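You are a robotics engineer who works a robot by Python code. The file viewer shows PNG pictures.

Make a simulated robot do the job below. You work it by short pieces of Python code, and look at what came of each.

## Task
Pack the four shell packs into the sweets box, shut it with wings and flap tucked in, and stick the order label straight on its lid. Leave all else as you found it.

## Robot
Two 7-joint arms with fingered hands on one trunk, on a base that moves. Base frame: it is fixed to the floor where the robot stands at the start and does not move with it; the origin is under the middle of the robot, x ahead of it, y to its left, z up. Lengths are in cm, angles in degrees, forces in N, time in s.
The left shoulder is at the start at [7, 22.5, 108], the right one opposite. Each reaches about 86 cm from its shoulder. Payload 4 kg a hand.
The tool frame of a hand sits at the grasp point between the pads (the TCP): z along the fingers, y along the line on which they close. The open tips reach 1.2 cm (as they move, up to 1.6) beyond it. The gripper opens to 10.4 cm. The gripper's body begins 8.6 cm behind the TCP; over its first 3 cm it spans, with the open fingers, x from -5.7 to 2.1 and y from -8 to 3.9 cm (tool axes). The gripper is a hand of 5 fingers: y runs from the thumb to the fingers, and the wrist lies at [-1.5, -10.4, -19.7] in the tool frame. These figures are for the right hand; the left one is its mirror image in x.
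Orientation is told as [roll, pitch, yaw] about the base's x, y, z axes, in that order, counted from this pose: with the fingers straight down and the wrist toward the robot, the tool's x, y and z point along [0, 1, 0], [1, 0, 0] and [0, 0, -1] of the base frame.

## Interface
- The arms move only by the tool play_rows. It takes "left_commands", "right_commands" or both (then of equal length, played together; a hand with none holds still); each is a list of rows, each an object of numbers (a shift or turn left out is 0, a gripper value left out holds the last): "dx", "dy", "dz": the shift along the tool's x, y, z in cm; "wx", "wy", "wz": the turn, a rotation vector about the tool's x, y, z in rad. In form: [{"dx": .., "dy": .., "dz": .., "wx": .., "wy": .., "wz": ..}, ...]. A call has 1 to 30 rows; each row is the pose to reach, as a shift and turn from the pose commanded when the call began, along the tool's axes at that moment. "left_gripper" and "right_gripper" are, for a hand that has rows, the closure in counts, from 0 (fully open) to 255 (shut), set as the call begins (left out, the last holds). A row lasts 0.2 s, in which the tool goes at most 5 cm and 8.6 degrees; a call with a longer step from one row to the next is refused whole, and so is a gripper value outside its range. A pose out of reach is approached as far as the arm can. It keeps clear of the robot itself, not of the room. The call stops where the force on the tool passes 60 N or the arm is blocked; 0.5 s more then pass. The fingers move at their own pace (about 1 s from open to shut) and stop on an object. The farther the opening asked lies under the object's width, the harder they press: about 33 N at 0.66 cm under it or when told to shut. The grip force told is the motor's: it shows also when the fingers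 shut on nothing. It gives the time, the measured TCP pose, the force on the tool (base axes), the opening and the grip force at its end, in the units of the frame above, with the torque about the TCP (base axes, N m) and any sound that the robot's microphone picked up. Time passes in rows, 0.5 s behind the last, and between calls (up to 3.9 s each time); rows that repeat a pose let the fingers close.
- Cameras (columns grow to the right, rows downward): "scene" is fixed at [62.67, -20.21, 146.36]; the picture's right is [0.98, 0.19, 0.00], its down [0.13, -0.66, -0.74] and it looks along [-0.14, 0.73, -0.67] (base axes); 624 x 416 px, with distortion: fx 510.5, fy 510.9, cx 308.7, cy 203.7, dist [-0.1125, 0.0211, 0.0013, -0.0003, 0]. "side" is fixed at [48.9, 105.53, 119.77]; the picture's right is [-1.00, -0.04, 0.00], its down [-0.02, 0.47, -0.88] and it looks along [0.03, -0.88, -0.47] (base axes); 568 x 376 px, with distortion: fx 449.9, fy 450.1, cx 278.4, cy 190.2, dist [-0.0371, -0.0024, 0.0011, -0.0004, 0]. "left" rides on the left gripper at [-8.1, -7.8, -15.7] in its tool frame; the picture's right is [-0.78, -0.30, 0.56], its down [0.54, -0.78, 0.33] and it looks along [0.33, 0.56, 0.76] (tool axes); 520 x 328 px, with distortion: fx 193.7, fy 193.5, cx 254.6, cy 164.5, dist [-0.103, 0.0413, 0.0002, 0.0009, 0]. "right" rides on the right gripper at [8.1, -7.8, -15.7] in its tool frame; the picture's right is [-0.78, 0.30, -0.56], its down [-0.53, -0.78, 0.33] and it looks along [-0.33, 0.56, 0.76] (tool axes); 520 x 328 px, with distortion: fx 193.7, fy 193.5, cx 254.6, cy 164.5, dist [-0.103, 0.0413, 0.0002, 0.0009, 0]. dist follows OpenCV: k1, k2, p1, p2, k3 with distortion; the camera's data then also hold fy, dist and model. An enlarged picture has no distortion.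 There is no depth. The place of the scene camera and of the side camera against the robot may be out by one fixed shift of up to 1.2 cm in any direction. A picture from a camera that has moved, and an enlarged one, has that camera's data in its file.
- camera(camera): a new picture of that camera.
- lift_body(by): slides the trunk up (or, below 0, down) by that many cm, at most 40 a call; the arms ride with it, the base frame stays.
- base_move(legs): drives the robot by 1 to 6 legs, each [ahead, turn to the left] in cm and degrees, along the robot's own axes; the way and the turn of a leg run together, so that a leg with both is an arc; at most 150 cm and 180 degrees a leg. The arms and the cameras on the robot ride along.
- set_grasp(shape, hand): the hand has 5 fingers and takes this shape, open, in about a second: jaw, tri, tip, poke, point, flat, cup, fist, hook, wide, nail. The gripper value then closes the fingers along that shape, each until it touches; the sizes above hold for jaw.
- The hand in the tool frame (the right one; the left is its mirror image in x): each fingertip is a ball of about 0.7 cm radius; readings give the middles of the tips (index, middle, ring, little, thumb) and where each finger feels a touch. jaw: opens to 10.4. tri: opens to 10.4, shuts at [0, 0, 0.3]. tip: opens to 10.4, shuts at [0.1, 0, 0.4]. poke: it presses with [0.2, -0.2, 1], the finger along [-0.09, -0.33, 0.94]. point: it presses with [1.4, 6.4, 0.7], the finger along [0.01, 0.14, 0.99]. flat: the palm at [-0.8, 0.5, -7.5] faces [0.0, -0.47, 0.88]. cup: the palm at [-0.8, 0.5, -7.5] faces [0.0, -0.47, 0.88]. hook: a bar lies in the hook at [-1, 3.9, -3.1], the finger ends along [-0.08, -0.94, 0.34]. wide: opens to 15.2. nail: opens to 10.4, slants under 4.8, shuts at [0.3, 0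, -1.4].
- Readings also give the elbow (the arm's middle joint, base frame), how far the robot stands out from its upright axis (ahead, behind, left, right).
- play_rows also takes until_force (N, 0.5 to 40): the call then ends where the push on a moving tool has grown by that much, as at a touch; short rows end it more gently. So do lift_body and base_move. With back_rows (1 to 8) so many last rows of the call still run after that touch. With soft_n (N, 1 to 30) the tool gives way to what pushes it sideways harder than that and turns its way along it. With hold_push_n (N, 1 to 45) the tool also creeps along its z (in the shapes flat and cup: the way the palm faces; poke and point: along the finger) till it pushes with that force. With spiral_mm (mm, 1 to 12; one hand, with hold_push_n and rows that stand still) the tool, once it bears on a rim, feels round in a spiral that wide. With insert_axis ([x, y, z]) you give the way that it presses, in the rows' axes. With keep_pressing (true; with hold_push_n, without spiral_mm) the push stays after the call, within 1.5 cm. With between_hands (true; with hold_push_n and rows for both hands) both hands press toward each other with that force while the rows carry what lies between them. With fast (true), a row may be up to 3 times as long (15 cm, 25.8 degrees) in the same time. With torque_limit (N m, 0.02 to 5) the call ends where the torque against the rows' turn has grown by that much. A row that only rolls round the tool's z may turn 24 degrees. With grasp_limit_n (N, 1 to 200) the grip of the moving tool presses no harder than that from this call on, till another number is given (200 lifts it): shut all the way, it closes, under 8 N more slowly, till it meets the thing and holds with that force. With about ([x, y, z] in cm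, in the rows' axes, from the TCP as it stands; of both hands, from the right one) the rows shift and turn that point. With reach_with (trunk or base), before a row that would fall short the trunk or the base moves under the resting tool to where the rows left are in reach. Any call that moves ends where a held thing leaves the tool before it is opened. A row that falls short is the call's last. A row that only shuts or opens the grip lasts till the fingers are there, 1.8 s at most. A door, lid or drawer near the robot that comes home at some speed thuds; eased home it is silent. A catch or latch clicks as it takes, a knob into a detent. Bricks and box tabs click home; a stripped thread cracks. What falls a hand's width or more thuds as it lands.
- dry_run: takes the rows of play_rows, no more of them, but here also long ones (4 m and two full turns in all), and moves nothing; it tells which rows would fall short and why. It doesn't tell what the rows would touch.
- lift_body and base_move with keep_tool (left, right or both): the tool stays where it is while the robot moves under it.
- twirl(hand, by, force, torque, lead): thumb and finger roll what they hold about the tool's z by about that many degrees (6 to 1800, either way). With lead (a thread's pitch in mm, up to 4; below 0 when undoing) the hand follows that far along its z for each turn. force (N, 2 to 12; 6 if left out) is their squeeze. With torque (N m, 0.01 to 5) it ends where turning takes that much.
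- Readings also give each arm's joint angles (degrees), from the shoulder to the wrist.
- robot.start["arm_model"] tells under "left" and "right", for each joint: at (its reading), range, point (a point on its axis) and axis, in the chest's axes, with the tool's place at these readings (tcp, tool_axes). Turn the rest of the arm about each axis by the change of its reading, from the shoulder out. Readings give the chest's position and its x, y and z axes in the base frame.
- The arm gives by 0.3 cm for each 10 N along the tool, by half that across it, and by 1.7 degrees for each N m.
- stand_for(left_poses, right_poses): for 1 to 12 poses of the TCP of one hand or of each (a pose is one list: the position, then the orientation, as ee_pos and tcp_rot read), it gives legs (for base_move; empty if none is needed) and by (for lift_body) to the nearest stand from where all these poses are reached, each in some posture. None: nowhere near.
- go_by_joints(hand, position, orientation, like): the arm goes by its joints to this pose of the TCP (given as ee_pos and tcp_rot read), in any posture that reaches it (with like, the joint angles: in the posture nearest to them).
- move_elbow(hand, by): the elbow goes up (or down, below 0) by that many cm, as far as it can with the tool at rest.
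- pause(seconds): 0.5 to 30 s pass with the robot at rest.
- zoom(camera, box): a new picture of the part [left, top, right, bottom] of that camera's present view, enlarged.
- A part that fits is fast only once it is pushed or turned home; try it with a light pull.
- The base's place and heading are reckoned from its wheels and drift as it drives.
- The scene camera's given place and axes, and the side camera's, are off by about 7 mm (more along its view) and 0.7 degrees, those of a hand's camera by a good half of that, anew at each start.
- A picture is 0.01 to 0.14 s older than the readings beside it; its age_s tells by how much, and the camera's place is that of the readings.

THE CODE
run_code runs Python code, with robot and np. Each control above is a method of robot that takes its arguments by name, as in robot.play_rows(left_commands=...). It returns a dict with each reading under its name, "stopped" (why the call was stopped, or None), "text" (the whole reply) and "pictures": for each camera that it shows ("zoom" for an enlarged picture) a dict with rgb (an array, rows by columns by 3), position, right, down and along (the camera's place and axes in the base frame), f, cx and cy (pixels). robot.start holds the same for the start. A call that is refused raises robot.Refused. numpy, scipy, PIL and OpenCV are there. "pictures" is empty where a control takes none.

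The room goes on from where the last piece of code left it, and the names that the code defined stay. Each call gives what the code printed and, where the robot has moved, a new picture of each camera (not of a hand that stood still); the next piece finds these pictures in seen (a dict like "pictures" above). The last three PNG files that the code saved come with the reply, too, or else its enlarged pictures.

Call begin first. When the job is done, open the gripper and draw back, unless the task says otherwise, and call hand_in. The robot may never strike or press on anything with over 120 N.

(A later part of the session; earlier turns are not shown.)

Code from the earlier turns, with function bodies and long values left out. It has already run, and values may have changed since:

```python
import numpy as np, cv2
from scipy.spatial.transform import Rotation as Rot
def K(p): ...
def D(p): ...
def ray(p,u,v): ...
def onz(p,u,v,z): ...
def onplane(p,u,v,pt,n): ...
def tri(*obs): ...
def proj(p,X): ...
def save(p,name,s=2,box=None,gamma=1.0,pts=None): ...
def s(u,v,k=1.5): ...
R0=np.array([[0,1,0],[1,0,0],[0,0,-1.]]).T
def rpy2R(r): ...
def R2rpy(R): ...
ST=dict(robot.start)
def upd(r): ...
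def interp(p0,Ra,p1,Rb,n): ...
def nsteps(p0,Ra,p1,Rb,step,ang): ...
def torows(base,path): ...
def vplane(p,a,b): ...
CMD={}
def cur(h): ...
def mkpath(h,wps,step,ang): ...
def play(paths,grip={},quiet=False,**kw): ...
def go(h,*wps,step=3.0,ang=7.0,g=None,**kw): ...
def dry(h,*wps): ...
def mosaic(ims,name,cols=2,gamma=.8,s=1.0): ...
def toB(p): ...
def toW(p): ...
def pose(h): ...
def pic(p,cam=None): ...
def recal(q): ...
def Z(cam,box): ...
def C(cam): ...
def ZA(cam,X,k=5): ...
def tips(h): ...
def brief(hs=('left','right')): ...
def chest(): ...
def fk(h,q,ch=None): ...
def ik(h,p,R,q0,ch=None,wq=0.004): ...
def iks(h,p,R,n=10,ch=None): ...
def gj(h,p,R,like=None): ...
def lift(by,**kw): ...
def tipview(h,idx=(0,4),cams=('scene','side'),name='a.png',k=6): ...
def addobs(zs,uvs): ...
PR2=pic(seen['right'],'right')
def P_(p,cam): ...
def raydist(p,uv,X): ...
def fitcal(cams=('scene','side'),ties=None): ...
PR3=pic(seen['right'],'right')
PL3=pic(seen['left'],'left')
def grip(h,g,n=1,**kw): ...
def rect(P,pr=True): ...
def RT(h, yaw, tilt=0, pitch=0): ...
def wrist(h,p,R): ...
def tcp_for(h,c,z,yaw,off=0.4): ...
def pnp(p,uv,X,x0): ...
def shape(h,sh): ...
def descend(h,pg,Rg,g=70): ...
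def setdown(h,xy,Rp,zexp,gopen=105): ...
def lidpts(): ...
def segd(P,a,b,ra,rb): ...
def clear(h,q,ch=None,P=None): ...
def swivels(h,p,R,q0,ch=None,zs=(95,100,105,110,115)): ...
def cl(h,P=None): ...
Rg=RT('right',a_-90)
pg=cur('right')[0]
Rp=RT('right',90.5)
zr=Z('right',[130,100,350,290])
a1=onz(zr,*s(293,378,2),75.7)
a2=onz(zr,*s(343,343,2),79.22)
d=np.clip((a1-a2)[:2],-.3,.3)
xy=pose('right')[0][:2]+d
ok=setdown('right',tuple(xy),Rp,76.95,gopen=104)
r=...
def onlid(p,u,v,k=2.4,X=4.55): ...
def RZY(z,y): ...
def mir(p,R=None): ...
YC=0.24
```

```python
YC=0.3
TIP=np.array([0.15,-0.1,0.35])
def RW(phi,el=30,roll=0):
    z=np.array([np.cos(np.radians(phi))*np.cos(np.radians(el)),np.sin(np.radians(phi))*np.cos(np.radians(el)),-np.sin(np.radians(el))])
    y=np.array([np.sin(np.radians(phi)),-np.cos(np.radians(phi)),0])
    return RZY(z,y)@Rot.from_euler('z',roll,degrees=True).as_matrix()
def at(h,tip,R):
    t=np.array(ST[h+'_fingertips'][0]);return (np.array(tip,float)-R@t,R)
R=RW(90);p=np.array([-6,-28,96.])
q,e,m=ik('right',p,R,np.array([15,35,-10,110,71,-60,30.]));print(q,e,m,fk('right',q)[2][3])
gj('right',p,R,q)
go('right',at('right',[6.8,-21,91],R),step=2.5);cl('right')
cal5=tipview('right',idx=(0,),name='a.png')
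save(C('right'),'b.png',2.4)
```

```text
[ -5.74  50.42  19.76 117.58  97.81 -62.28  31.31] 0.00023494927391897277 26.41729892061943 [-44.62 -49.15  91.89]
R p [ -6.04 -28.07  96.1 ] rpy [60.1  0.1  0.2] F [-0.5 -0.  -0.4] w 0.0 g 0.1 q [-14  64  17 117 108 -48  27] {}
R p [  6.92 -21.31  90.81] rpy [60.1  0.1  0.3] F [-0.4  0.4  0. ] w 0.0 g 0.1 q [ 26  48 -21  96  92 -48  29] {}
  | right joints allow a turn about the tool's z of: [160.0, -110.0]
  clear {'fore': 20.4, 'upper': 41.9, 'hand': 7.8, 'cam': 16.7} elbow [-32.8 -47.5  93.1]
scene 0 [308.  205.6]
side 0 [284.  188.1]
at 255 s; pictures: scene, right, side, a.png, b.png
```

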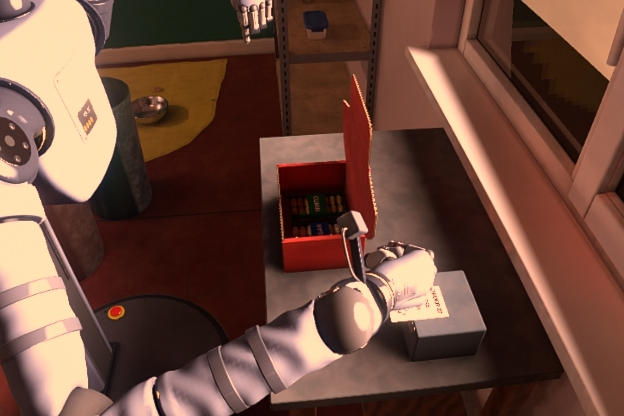

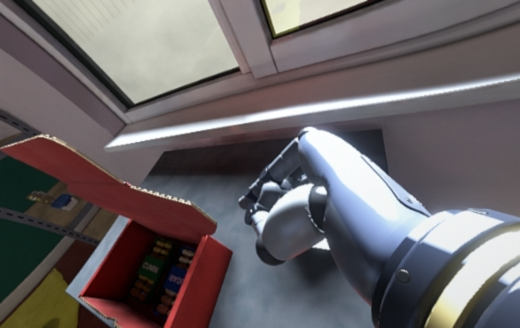

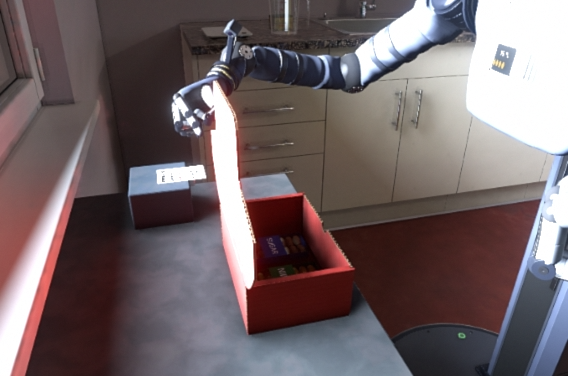

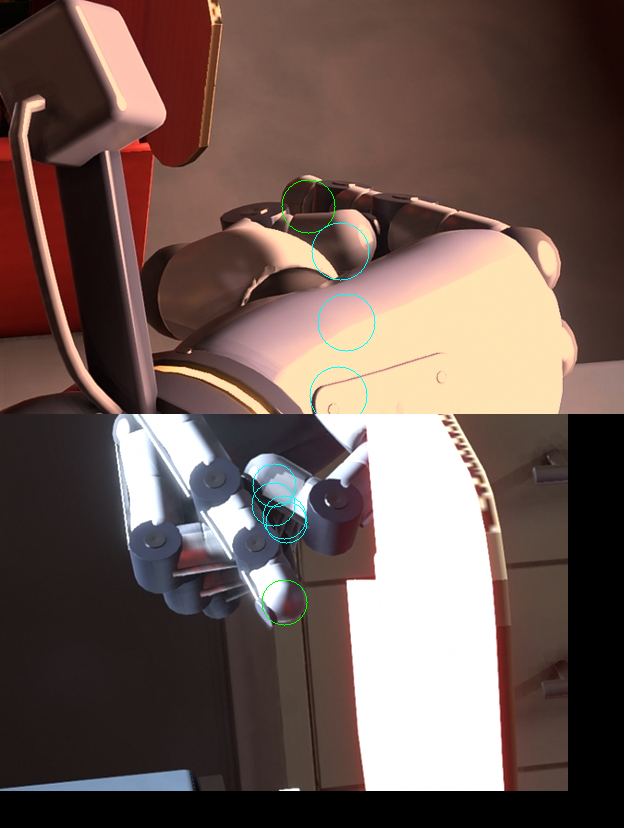

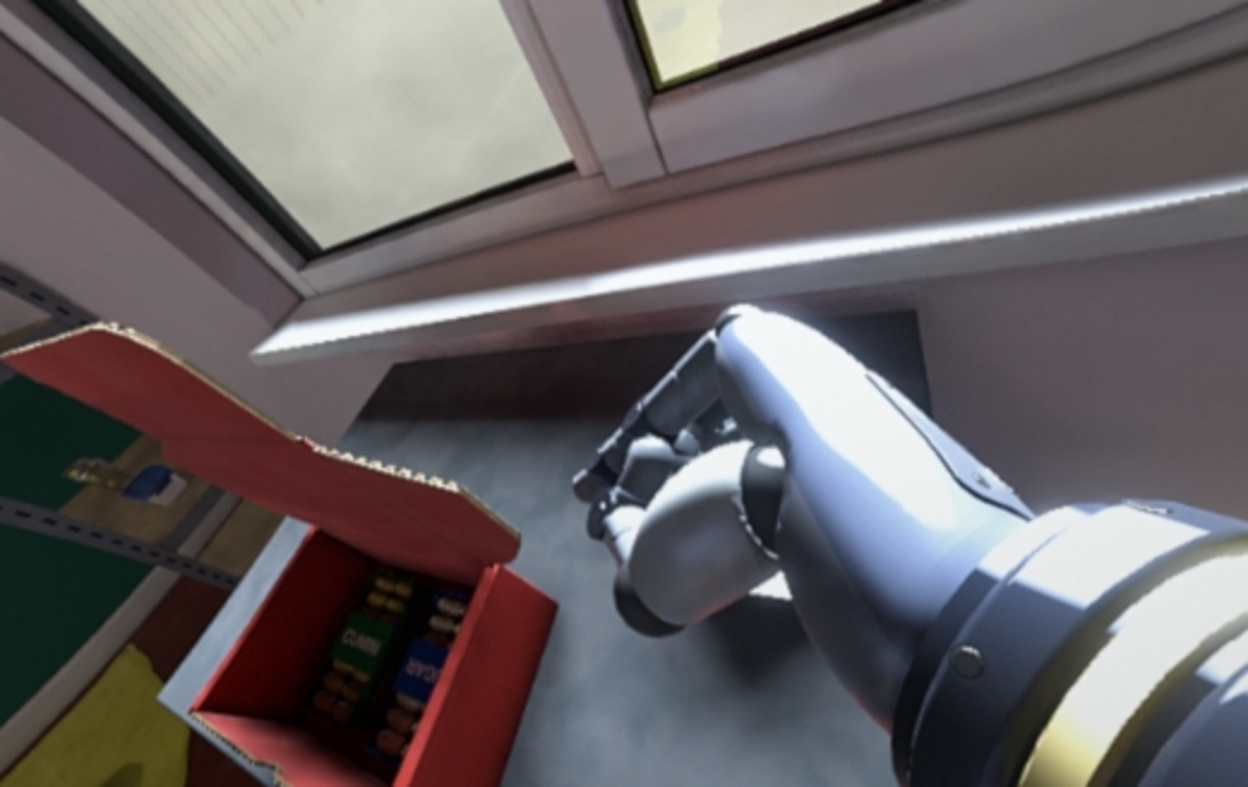

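```python
def wingtip(th,r=5.2,z=90.3,off=0.95):
    t=np.radians(th);return np.array([4.6-r*np.sin(t)+off*np.cos(t),-9.5-r*np.cos(t)-off*np.sin(t),z])
def wingR(th): return RW(90-max(0,th-60)*0.45)
go('right',at('right',wingtip(-10),R),step=1.5,until_force=3)
go('right',*[at('right',wingtip(t),wingR(t)) for t in range(-5,61,5)],step=0.6,until_force=4)
def look(X=(0,0,90),k=2.6,name='a.png',g=.7):
    a=ZA('scene',X,k);b=ZA('side',X,k*0.7);mosaic([a,b],name,gamma=g,s=1.2);return a,b
look();save(C('right'),'b.png',2.4,gamma=.8)
```

```text
R p [  6.59 -14.97  90.16] rpy [60.   0.1  0.2] F [ 0.6 -0.2  0. ] w 0.0 g 0.0 q [ 28  43 -27 101  80 -44  40] {'right_touch': [None, None, None, None, [0.63, -1.57, -2.04]]}
  | right joints allow a turn about the tool's z of: [170.0, -130.0]
R p [  0.69 -13.16  90.17] rpy [60.1  0.   0.2] F [ 0.5 -1.2 -0.2] w 0.0 g 0.1 q [ 19  48 -25 115  73 -41  50] {'right_touch': [[0.27, -0.7, 0.35], None, None, None, [0.61, -0.22, -3.38]]}
  | right joints allow a turn about the tool's z of: [140.0, -190.0]
at 262 s; pictures: scene, right, side, a.png, b.png
```

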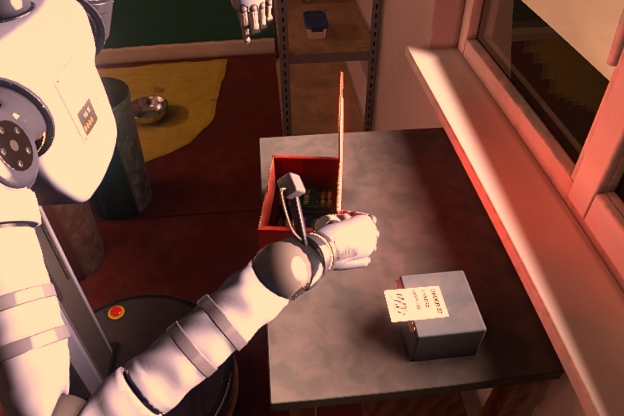

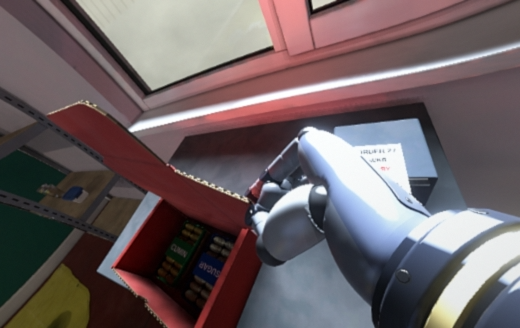

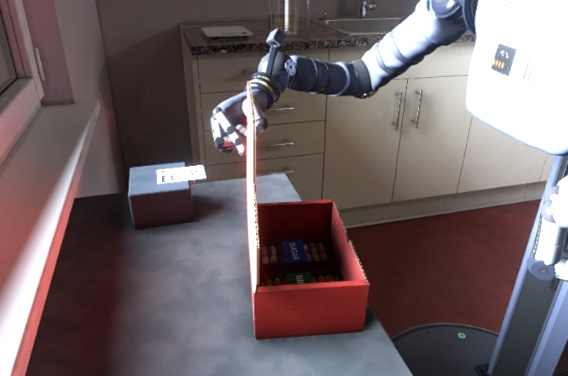

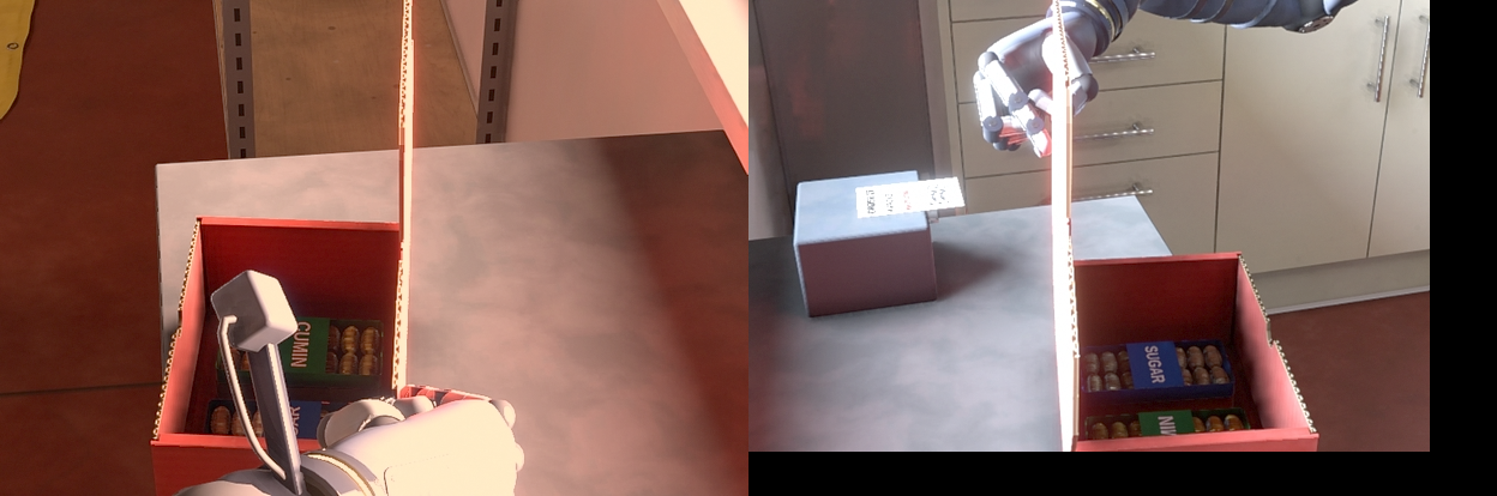

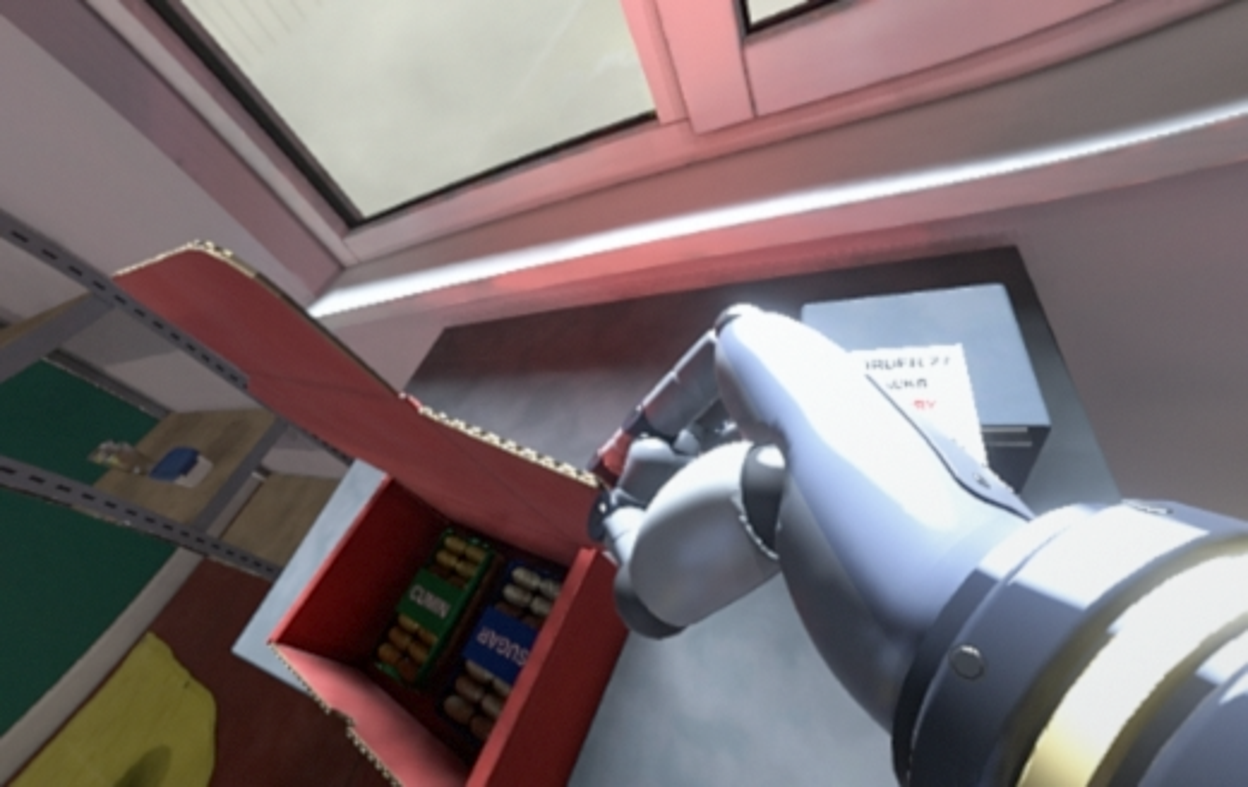

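```python
p,R=cur('right')
go('right',(p+[0.6,-2,0],R),(p+[0.8,-9,0],R),step=1)
go('right',([-6,-36,96],R),quiet=True)
a,b=look((-4,0,86),2.8)
```

```text
R p [  1.58 -22.32  90.18] rpy [60.   0.1  0.3] F [-0.4 -0.2  0.9] w 0.0 g 0.1 q [ 14  55 -15 106  96 -43  30] {}
  | right joints allow a turn about the tool's z of: [170.0, -170.0]
at 266 s; pictures: scene, right, side, a.png
```

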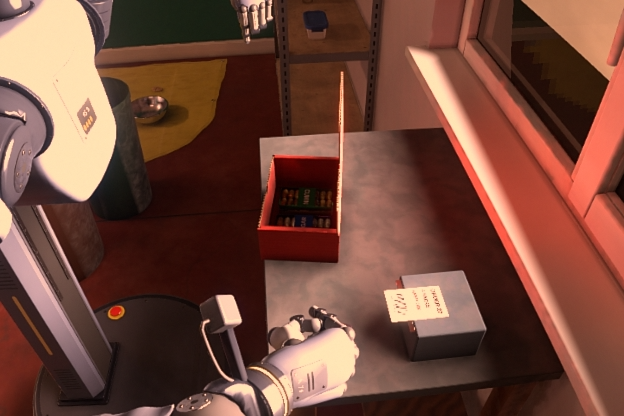

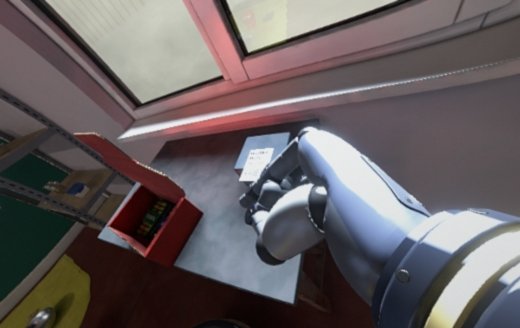

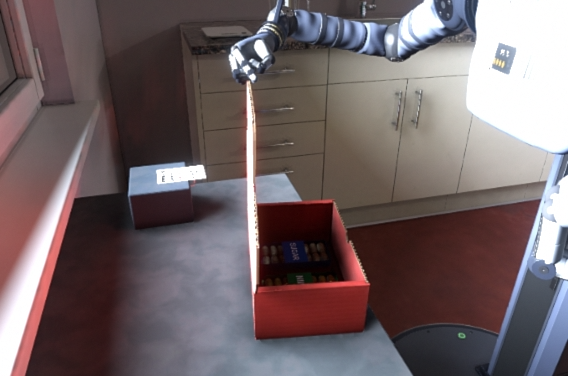

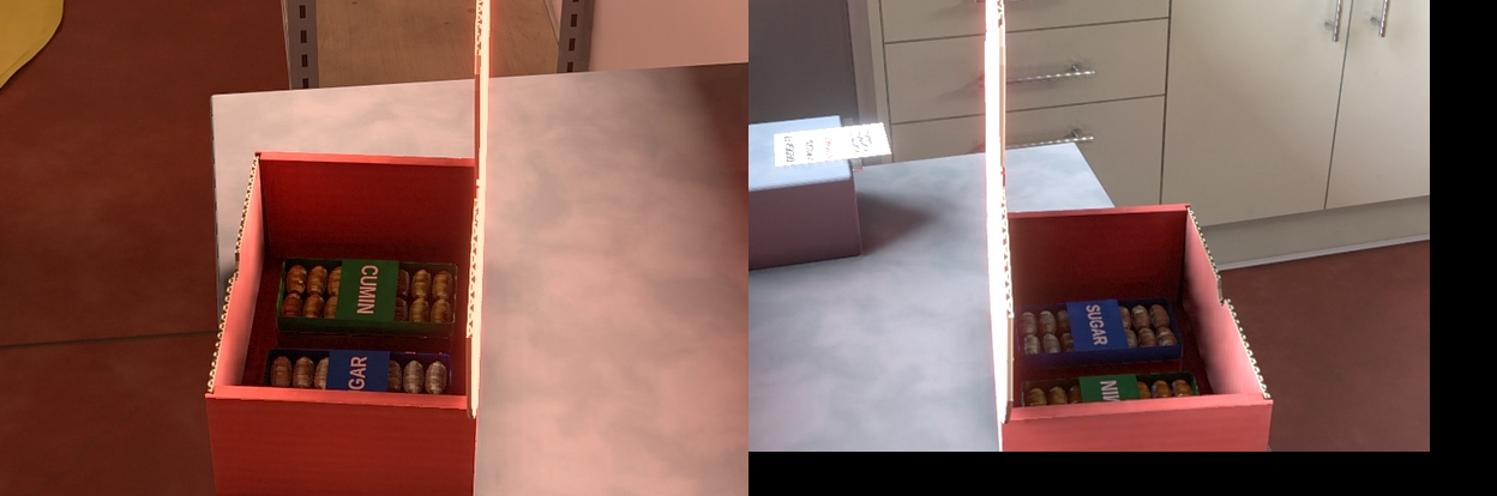

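```python
def m2(u,v,k=1.2):
    u,v=s(u,v,k);return (u-624 if u>624 else u,v)
FR=tri((a,*m2(205,397)),(b,*m2(1190,204)));FL=tri((a,*m2(255,153)),(b,*m2(1273,401)));print(FR,FL)
def boxpose(FR,FL):
    d=(np.array(FL)-FR)[:2];yaw=np.degrees(np.arctan2(d[1],d[0]))-90
    ex=np.array([np.cos(np.radians(yaw)),np.sin(np.radians(yaw))]);c=(np.array(FL)+FR)[:2]/2+7.15*ex
    print('box centre',c.round(2),'yaw',round(yaw,1),'width',np.linalg.norm(d).round(2));return c,yaw
BOX0=boxpose([-9.42,-10.59,82.3],[-9.65,11.06,82.3])
BOX=boxpose(FR[0],FL[0])
def bx(p,B=None):
    c,yaw=B or BOX;return rpy2R([0,0,yaw])@R0.T@np.array(p,float)+[c[0],c[1],0]
def bR(R,B=None):
    c,yaw=B or BOX;return rpy2R([0,0,yaw])@R0.T@R
shape('left','tri')
pg=bx([-3.6,10.35,80.6]);Rg=bR(RT('left',-90));print(pg)
go('left',(pg+[-1,10,10],Rg),(pg+[0,0,5],Rg),g=160)
grip('left',160,n=3)
save(Z('left',[170,110,380,300]),'a.png',2,gamma=.7)
```

```text
(array([-13.62,  -7.12,  82.38]), [0.04, 0.04]) (array([-10.33,  14.34,  82.23]), [0.02, 0.02])
box centre [-2.39  0.31] yaw 0.6 width 21.65
box centre [-4.91  2.53] yaw -8.7 width 21.71
[-6.9 13.3 80.6]
L p [-6.91 13.44 85.67] rpy [ -0.2   0.  -98.6] F [-0.2 -0.4 -0.2] w 3.97 g 0.1 q [ 67  54 -74 109 104 -67 -51] {}
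  | left joints allow a turn about the tool's z of: [150.0, -180.0]
L p [-6.9  13.43 85.66] rpy [ -0.1  -0.1 -98.5] F [ 0.4 -1.1 -1.1] w 3.97 g 0.1 q [ 67  54 -74 109 104 -66 -51] {}
  | left joints allow a turn about the tool's z of: [150.0, -180.0]
at 270 s; pictures: scene, left, side, a.png
```

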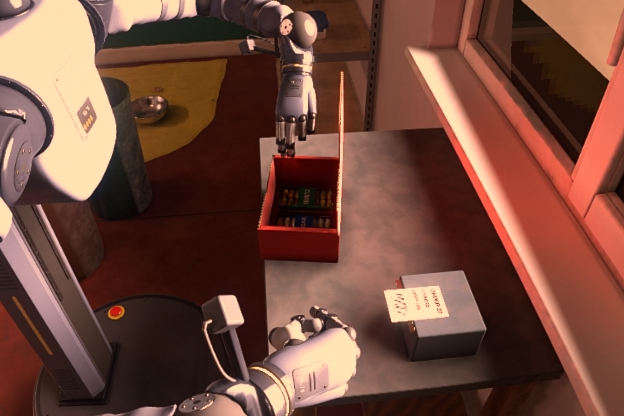

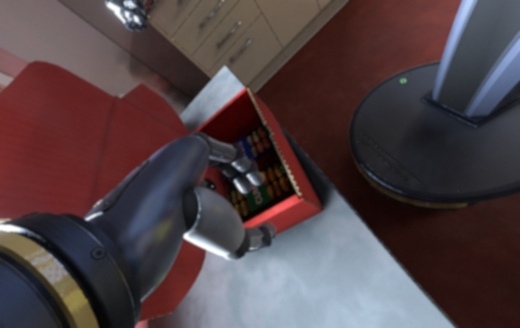

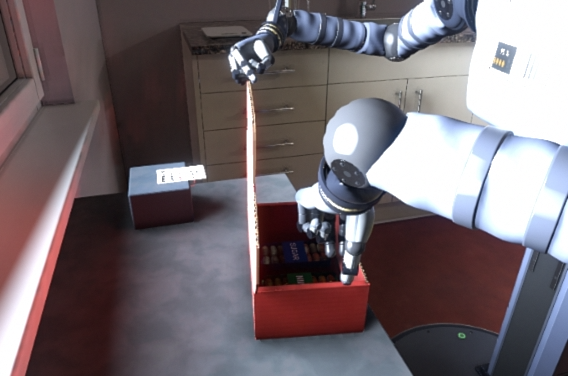

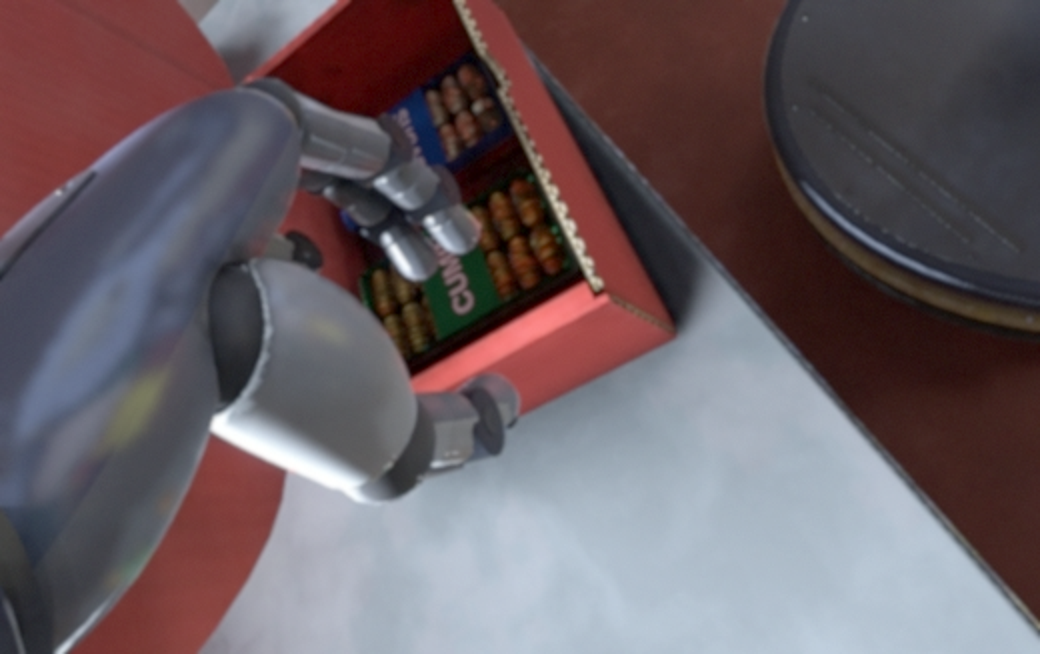

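```python
go('left',(pg,Rg),step=0.7,until_force=3)
grip('left',255,n=7,grasp_limit_n=20)
TB=(np.array([-1.0,0.3]),0.0)
go('left',(bx([-3.6,10.35,80.62],TB),bR(RT('left',-90),TB)),step=0.4,ang=1.0,until_force=8)
a,b=look((-2,0,82),3.2)
```

```text
L p [-6.81 13.32 80.76] rpy [ -0.1  -0.1 -98.6] F [ 0.2 -1.1 -0.2] w 3.97 g 0.1 q [ 64  53 -78 106 102 -62 -55] {}
  | left joints allow a turn about the tool's z of: [150.0, -180.0]
L p [-6.87 13.54 80.67] rpy [  0.   -0.1 -98.7] F [-0.3  0.9  0.2] w 0.41 g 19.9 q [ 64  53 -78 106 102 -62 -55] {'left_touch': [[-0.8, 0.27, 0.45], [1.27, 0.14, 0.25], None, None, [0.08, -0.83, 0.22]]}
  | left joints allow a turn about the tool's z of: [150.0, -180.0]
L p [-4.55 10.67 80.63] rpy [  0.   -0.1 -89.8] F [0.  0.5 0.3] w 0.39 g 20.6 q [ 64  49 -78 104  96 -58 -43] {'left_touch': [[-1.18, -0.17, 0.23], [1.38, 0.0, 0.31], None, None, [0.18, -1.13, 0.27]]}
  | left joints allow a turn about the tool's z of: [150.0, -180.0]
at 278 s; pictures: scene, left, side, a.png
```

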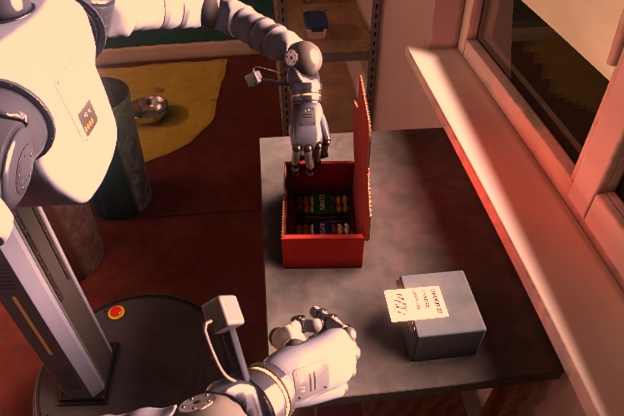

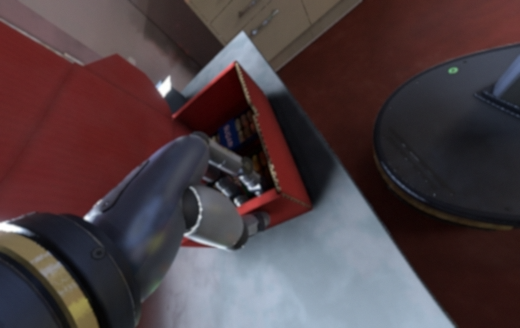

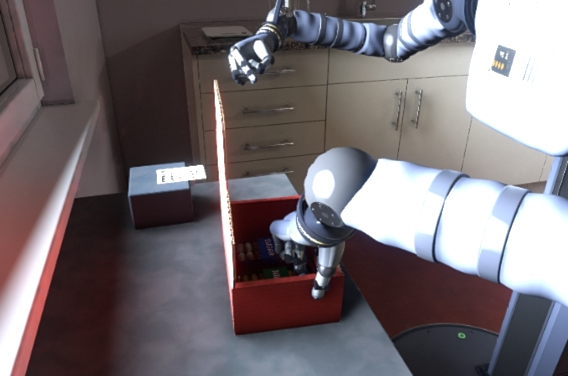

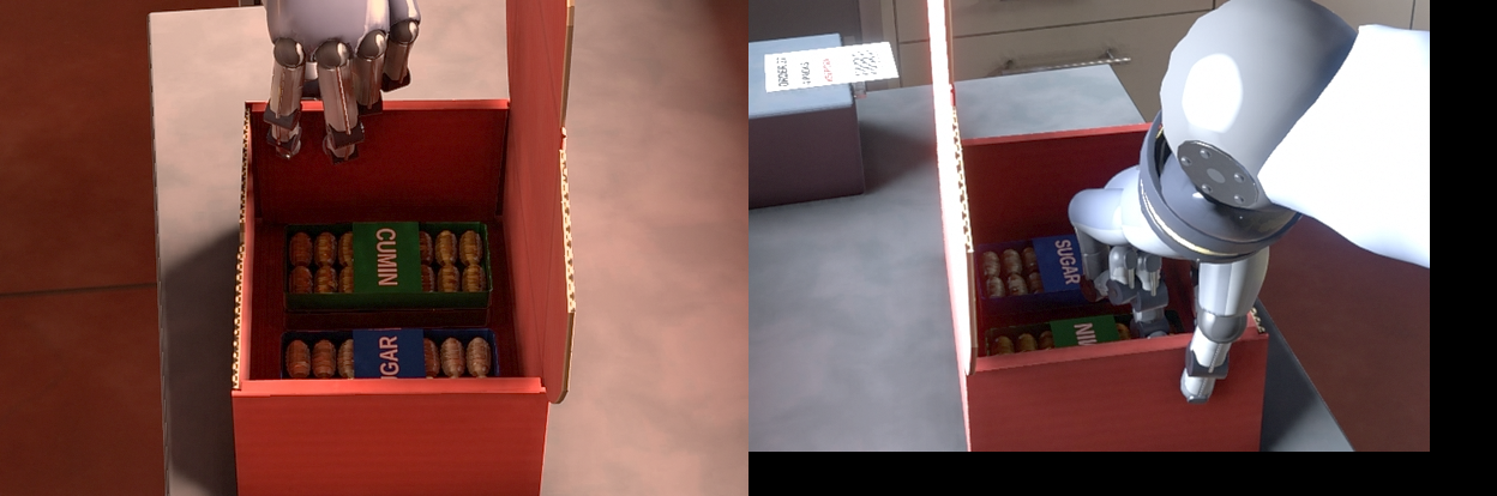

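```python
BOX=boxpose(onz(a,*m2(231,391),82.3),onz(a,*m2(245,102),82.3))
go('left',(bx([-3.6,10.0,80.62],TB),bR(RT('left',-90-BOX[1]*1.1),TB)),step=0.3,ang=0.7,until_force=8)
grip('left',170,n=4)
p,R=cur('left');go('left',(p+[0,0,7],R),step=1.2,quiet=True)
shape('left','jaw');shape('right','point');print(ST['right_fingertips'])
a,b=look((-2,0,82),3.2)
```

```text
box centre [-1.6   0.72] yaw -4.5 width 21.5
L p [-4.62 10.25 80.6 ] rpy [ -0.   -0.2 -84.9] F [ 2.  -1.1  0.2] w 0.21 g 20.5 q [ 64  50 -78 106  93 -55 -36] {'left_touch': [[-1.13, -0.19, 0.37], [1.01, 0.19, 0.43], None, None, [0.14, -0.9, 0.26]]}
  | left joints allow a turn about the tool's z of: [160.0, -170.0]
L p [-4.65 10.24 80.58] rpy [  0.1  -0.3 -85. ] F [-0.3 -0.4 -0.6] w 3.42 g 0.0 q [ 64  50 -78 106  93 -55 -36] {}
  | left joints allow a turn about the tool's z of: [160.0, -170.0]
[[1.39, 6.27, -0.08], [-1.08, -0.75, -5.19], [-2.53, -0.85, -5.97], [-3.77, -1.03, -6.12], [1.84, 3.3, -2.78]]
at 286 s; pictures: scene, right, left, side, a.png
```

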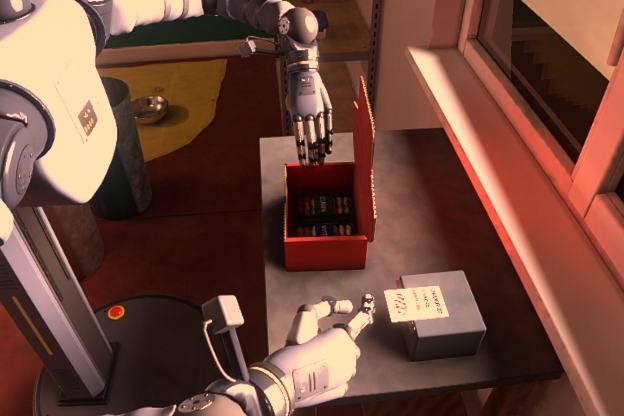

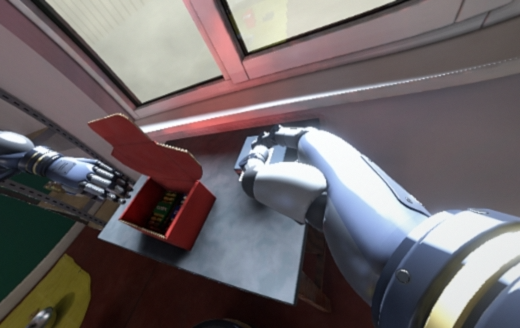

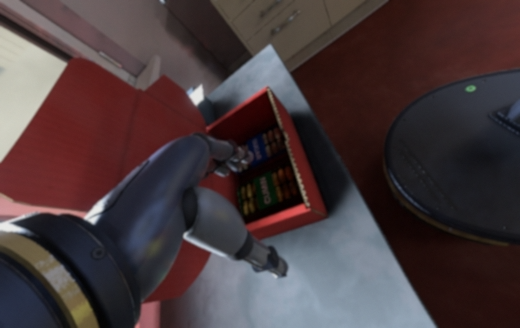

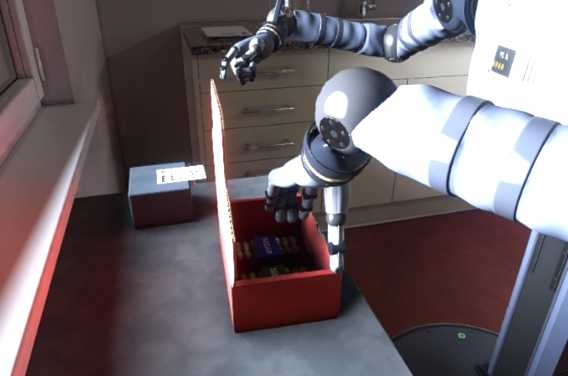

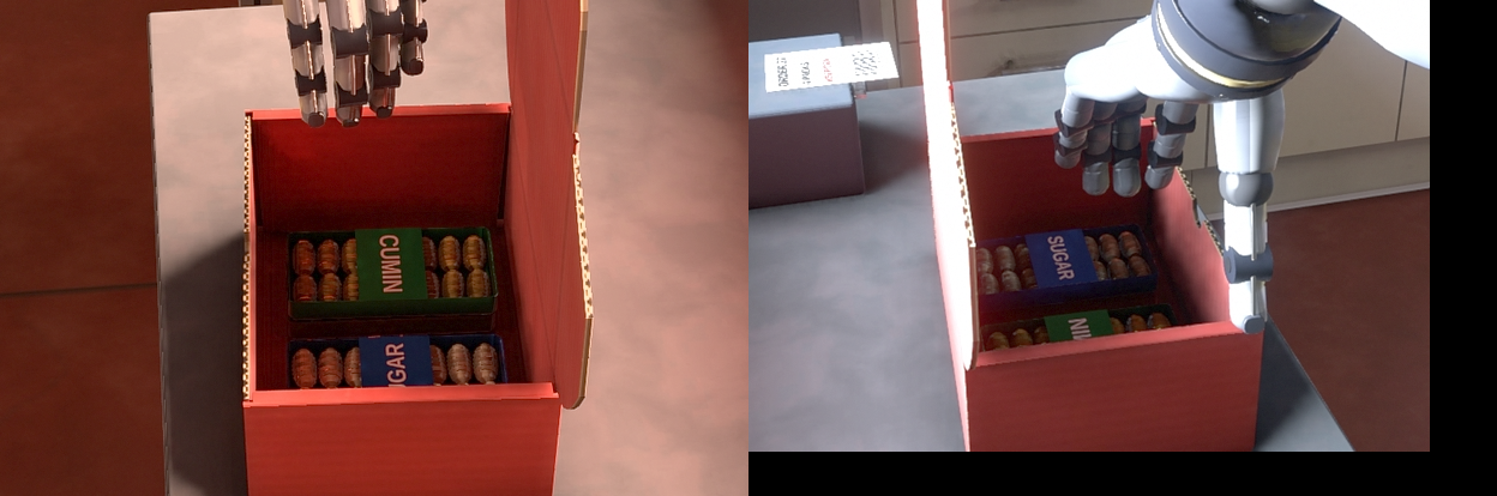

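```python
BOX=boxpose(onz(a,*m2(243,403),82.3),onz(a,*m2(245,112),82.3))
go('left',([-8,12,92],RT('left',-70)),quiet=True)
shape('left','poke');shape('right','tri');grip('right',0,n=3,quiet=True);print(ST['left_fingertips'],ST['right_fingertips'])
Rl=RT('left',-60,0,-10)
tp=bx([-6.98,0,84.5])
go('left',at('left',tp+[0,0,4],Rl),at('left',tp,Rl))
z_=ZA('scene',tp-[0,0,2],6);z2_=ZA('side',tp-[0,0,2],5);mosaic([z_,z2_],'a.png',s=1.2)
save(Z('left',[200,130,360,260]),'b.png',2,gamma=.7)
```

```text
box centre [-1.35  0.06] yaw -3.1 width 21.4
[[-0.22, -0.1, 0.36], [0.89, -0.42, -4.67], [2.56, -0.82, -5.52], [3.73, -0.89, -6.2], [-0.57, -0.4, -4.14]] [[0.86, 5.92, 0.36], [-0.76, 5.88, 0.39], [-2.45, -0.65, -5.6], [-3.59, -0.77, -6.25], [0.01, -5.86, 0.09]]
L p [-7.96  0.47 84.9 ] rpy [ -0.2  -9.9 -59.9] F [-0.2 -0.3  0.7] w 0.0 g 0.2 q [ 61  44 -79 125  50 -50  25] {}
  | left joints allow a turn about the tool's z of: [200.0, -80.0]
at 292 s; pictures: scene, left, side, a.png, b.png
```

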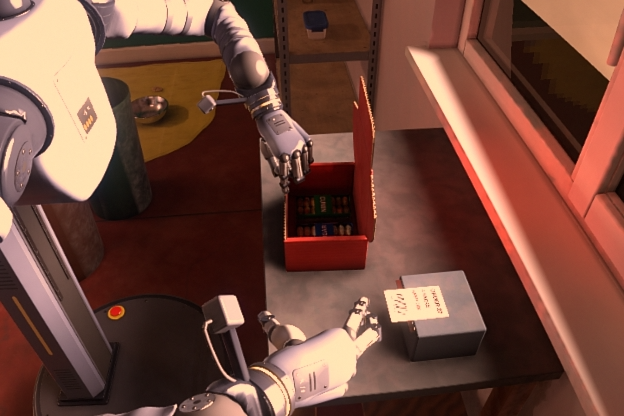

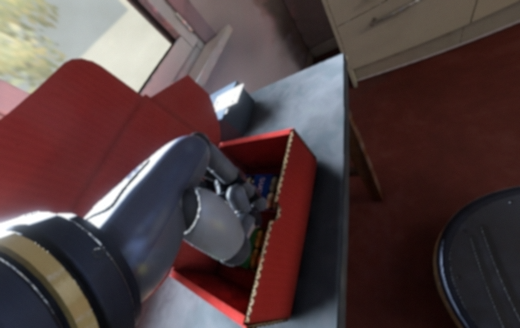

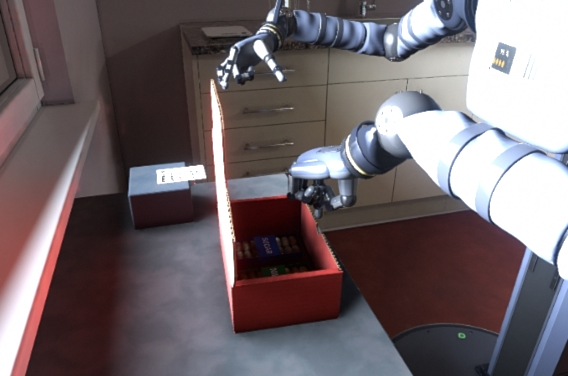

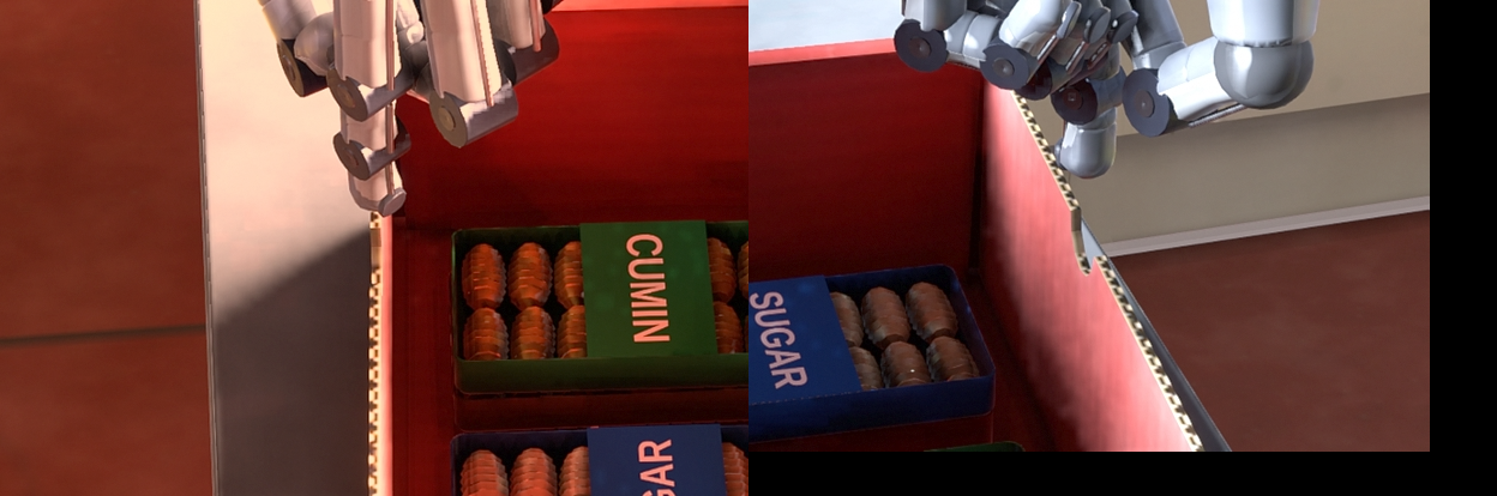

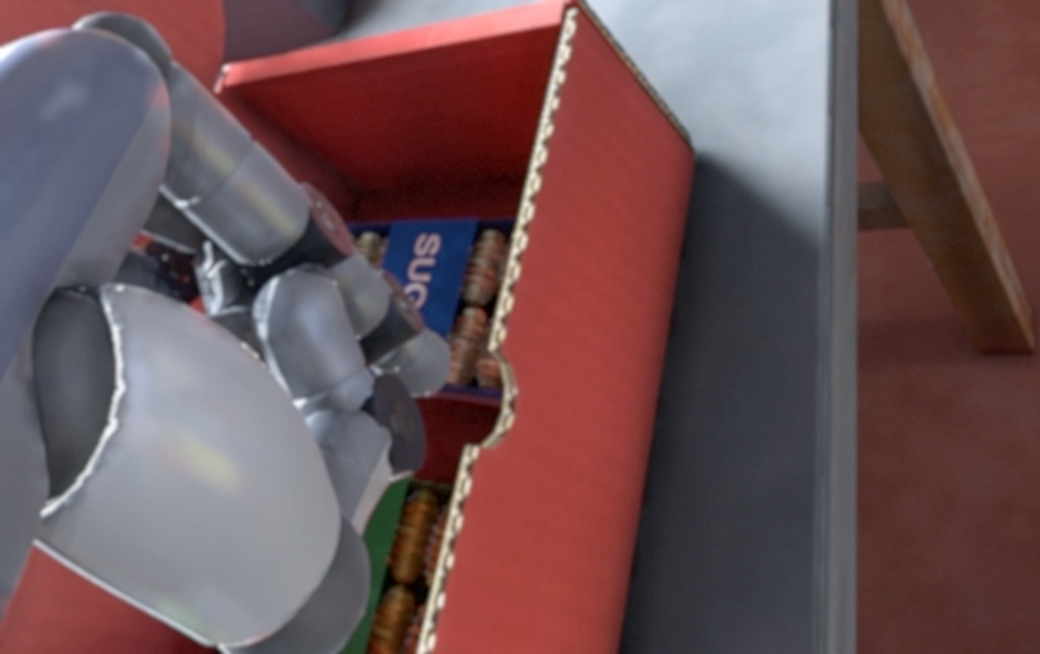

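```python
go('left',at('left',bx([-6.98,0,80.8]),Rl),step=0.2,until_force=8)
print(tips('left')[0])
def wingtip(th,r=4.6,z=91,off=0.95):
    t=np.radians(th);return bx([7.0-r*np.sin(t)+off*np.cos(t),-9.8-r*np.cos(t)-off*np.sin(t),z])
def wingR(th): return bR(RW(95-max(0,th-60)*0.4,20))
w=[at('right',wingtip(-15)+[0,-7,0],wingR(0)),at('right',wingtip(-15),wingR(0))]+[at('right',wingtip(t),wingR(t)) for t in range(0,131,15)]
print(dry('right',*w))
go('right',w[0],step=2.5)
go('right',w[1],step=1,until_force=3)
a,b=look((2,-4,88),3);save(C('right'),'b.png',2.4,gamma=.8)
```

```text
L p [-7.87  0.55 82.  ] rpy [ -0.2 -10.1 -59.9] F [0.5 0.3 2.2] w 0.0 g 0.0 q [ 59  44 -81 123  46 -47  25] {'left_touch': [[-0.3, 0.05, 0.85], None, None, None, None]}
STOPPED stopped in row 19 (left hand): the force on the tool changed by as much as was asked; the commanded pose now lies on the row's line, as far along as the tool got
  | left joints allow a turn about the tool's z of: [200.0, -80.0]
  | stopped in row 19 (left hand): the force on the tool changed by as much as was asked; the commanded pose now lies on the row's line, as far along as the tool got
[-8.08  0.47 81.63]
every row is in reach
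right fingertips at the last pose, as now bent (base frame): [[53.5, 42.6, 91.1], [53.4, 42.1, 89.5], [46.3, 36.5, 89.9], [46.1, 35.6, 89.1], [41.7, 43.2, 90.3]]
R p [  1.23 -22.15  90.54] rpy [69.9  0.2  1.8] F [-0.4 -0.5 -0.3] w 9.8 g 0.1 q [ 11  52 -12 102 109 -44  19] {}
  | right joints allow a turn about the tool's z of: [180.0, -110.0]
R p [  1.05 -15.19  90.45] rpy [69.9  0.1  1.7] F [ 0.6 -0.5 -0.5] w 9.8 g 0.0 q [ 15  48 -22 108  95 -36  32] {}
  | right joints allow a turn about the tool's z of: [160.0, -170.0]
at 302 s; pictures: scene, right, left, side, a.png, b.png
```

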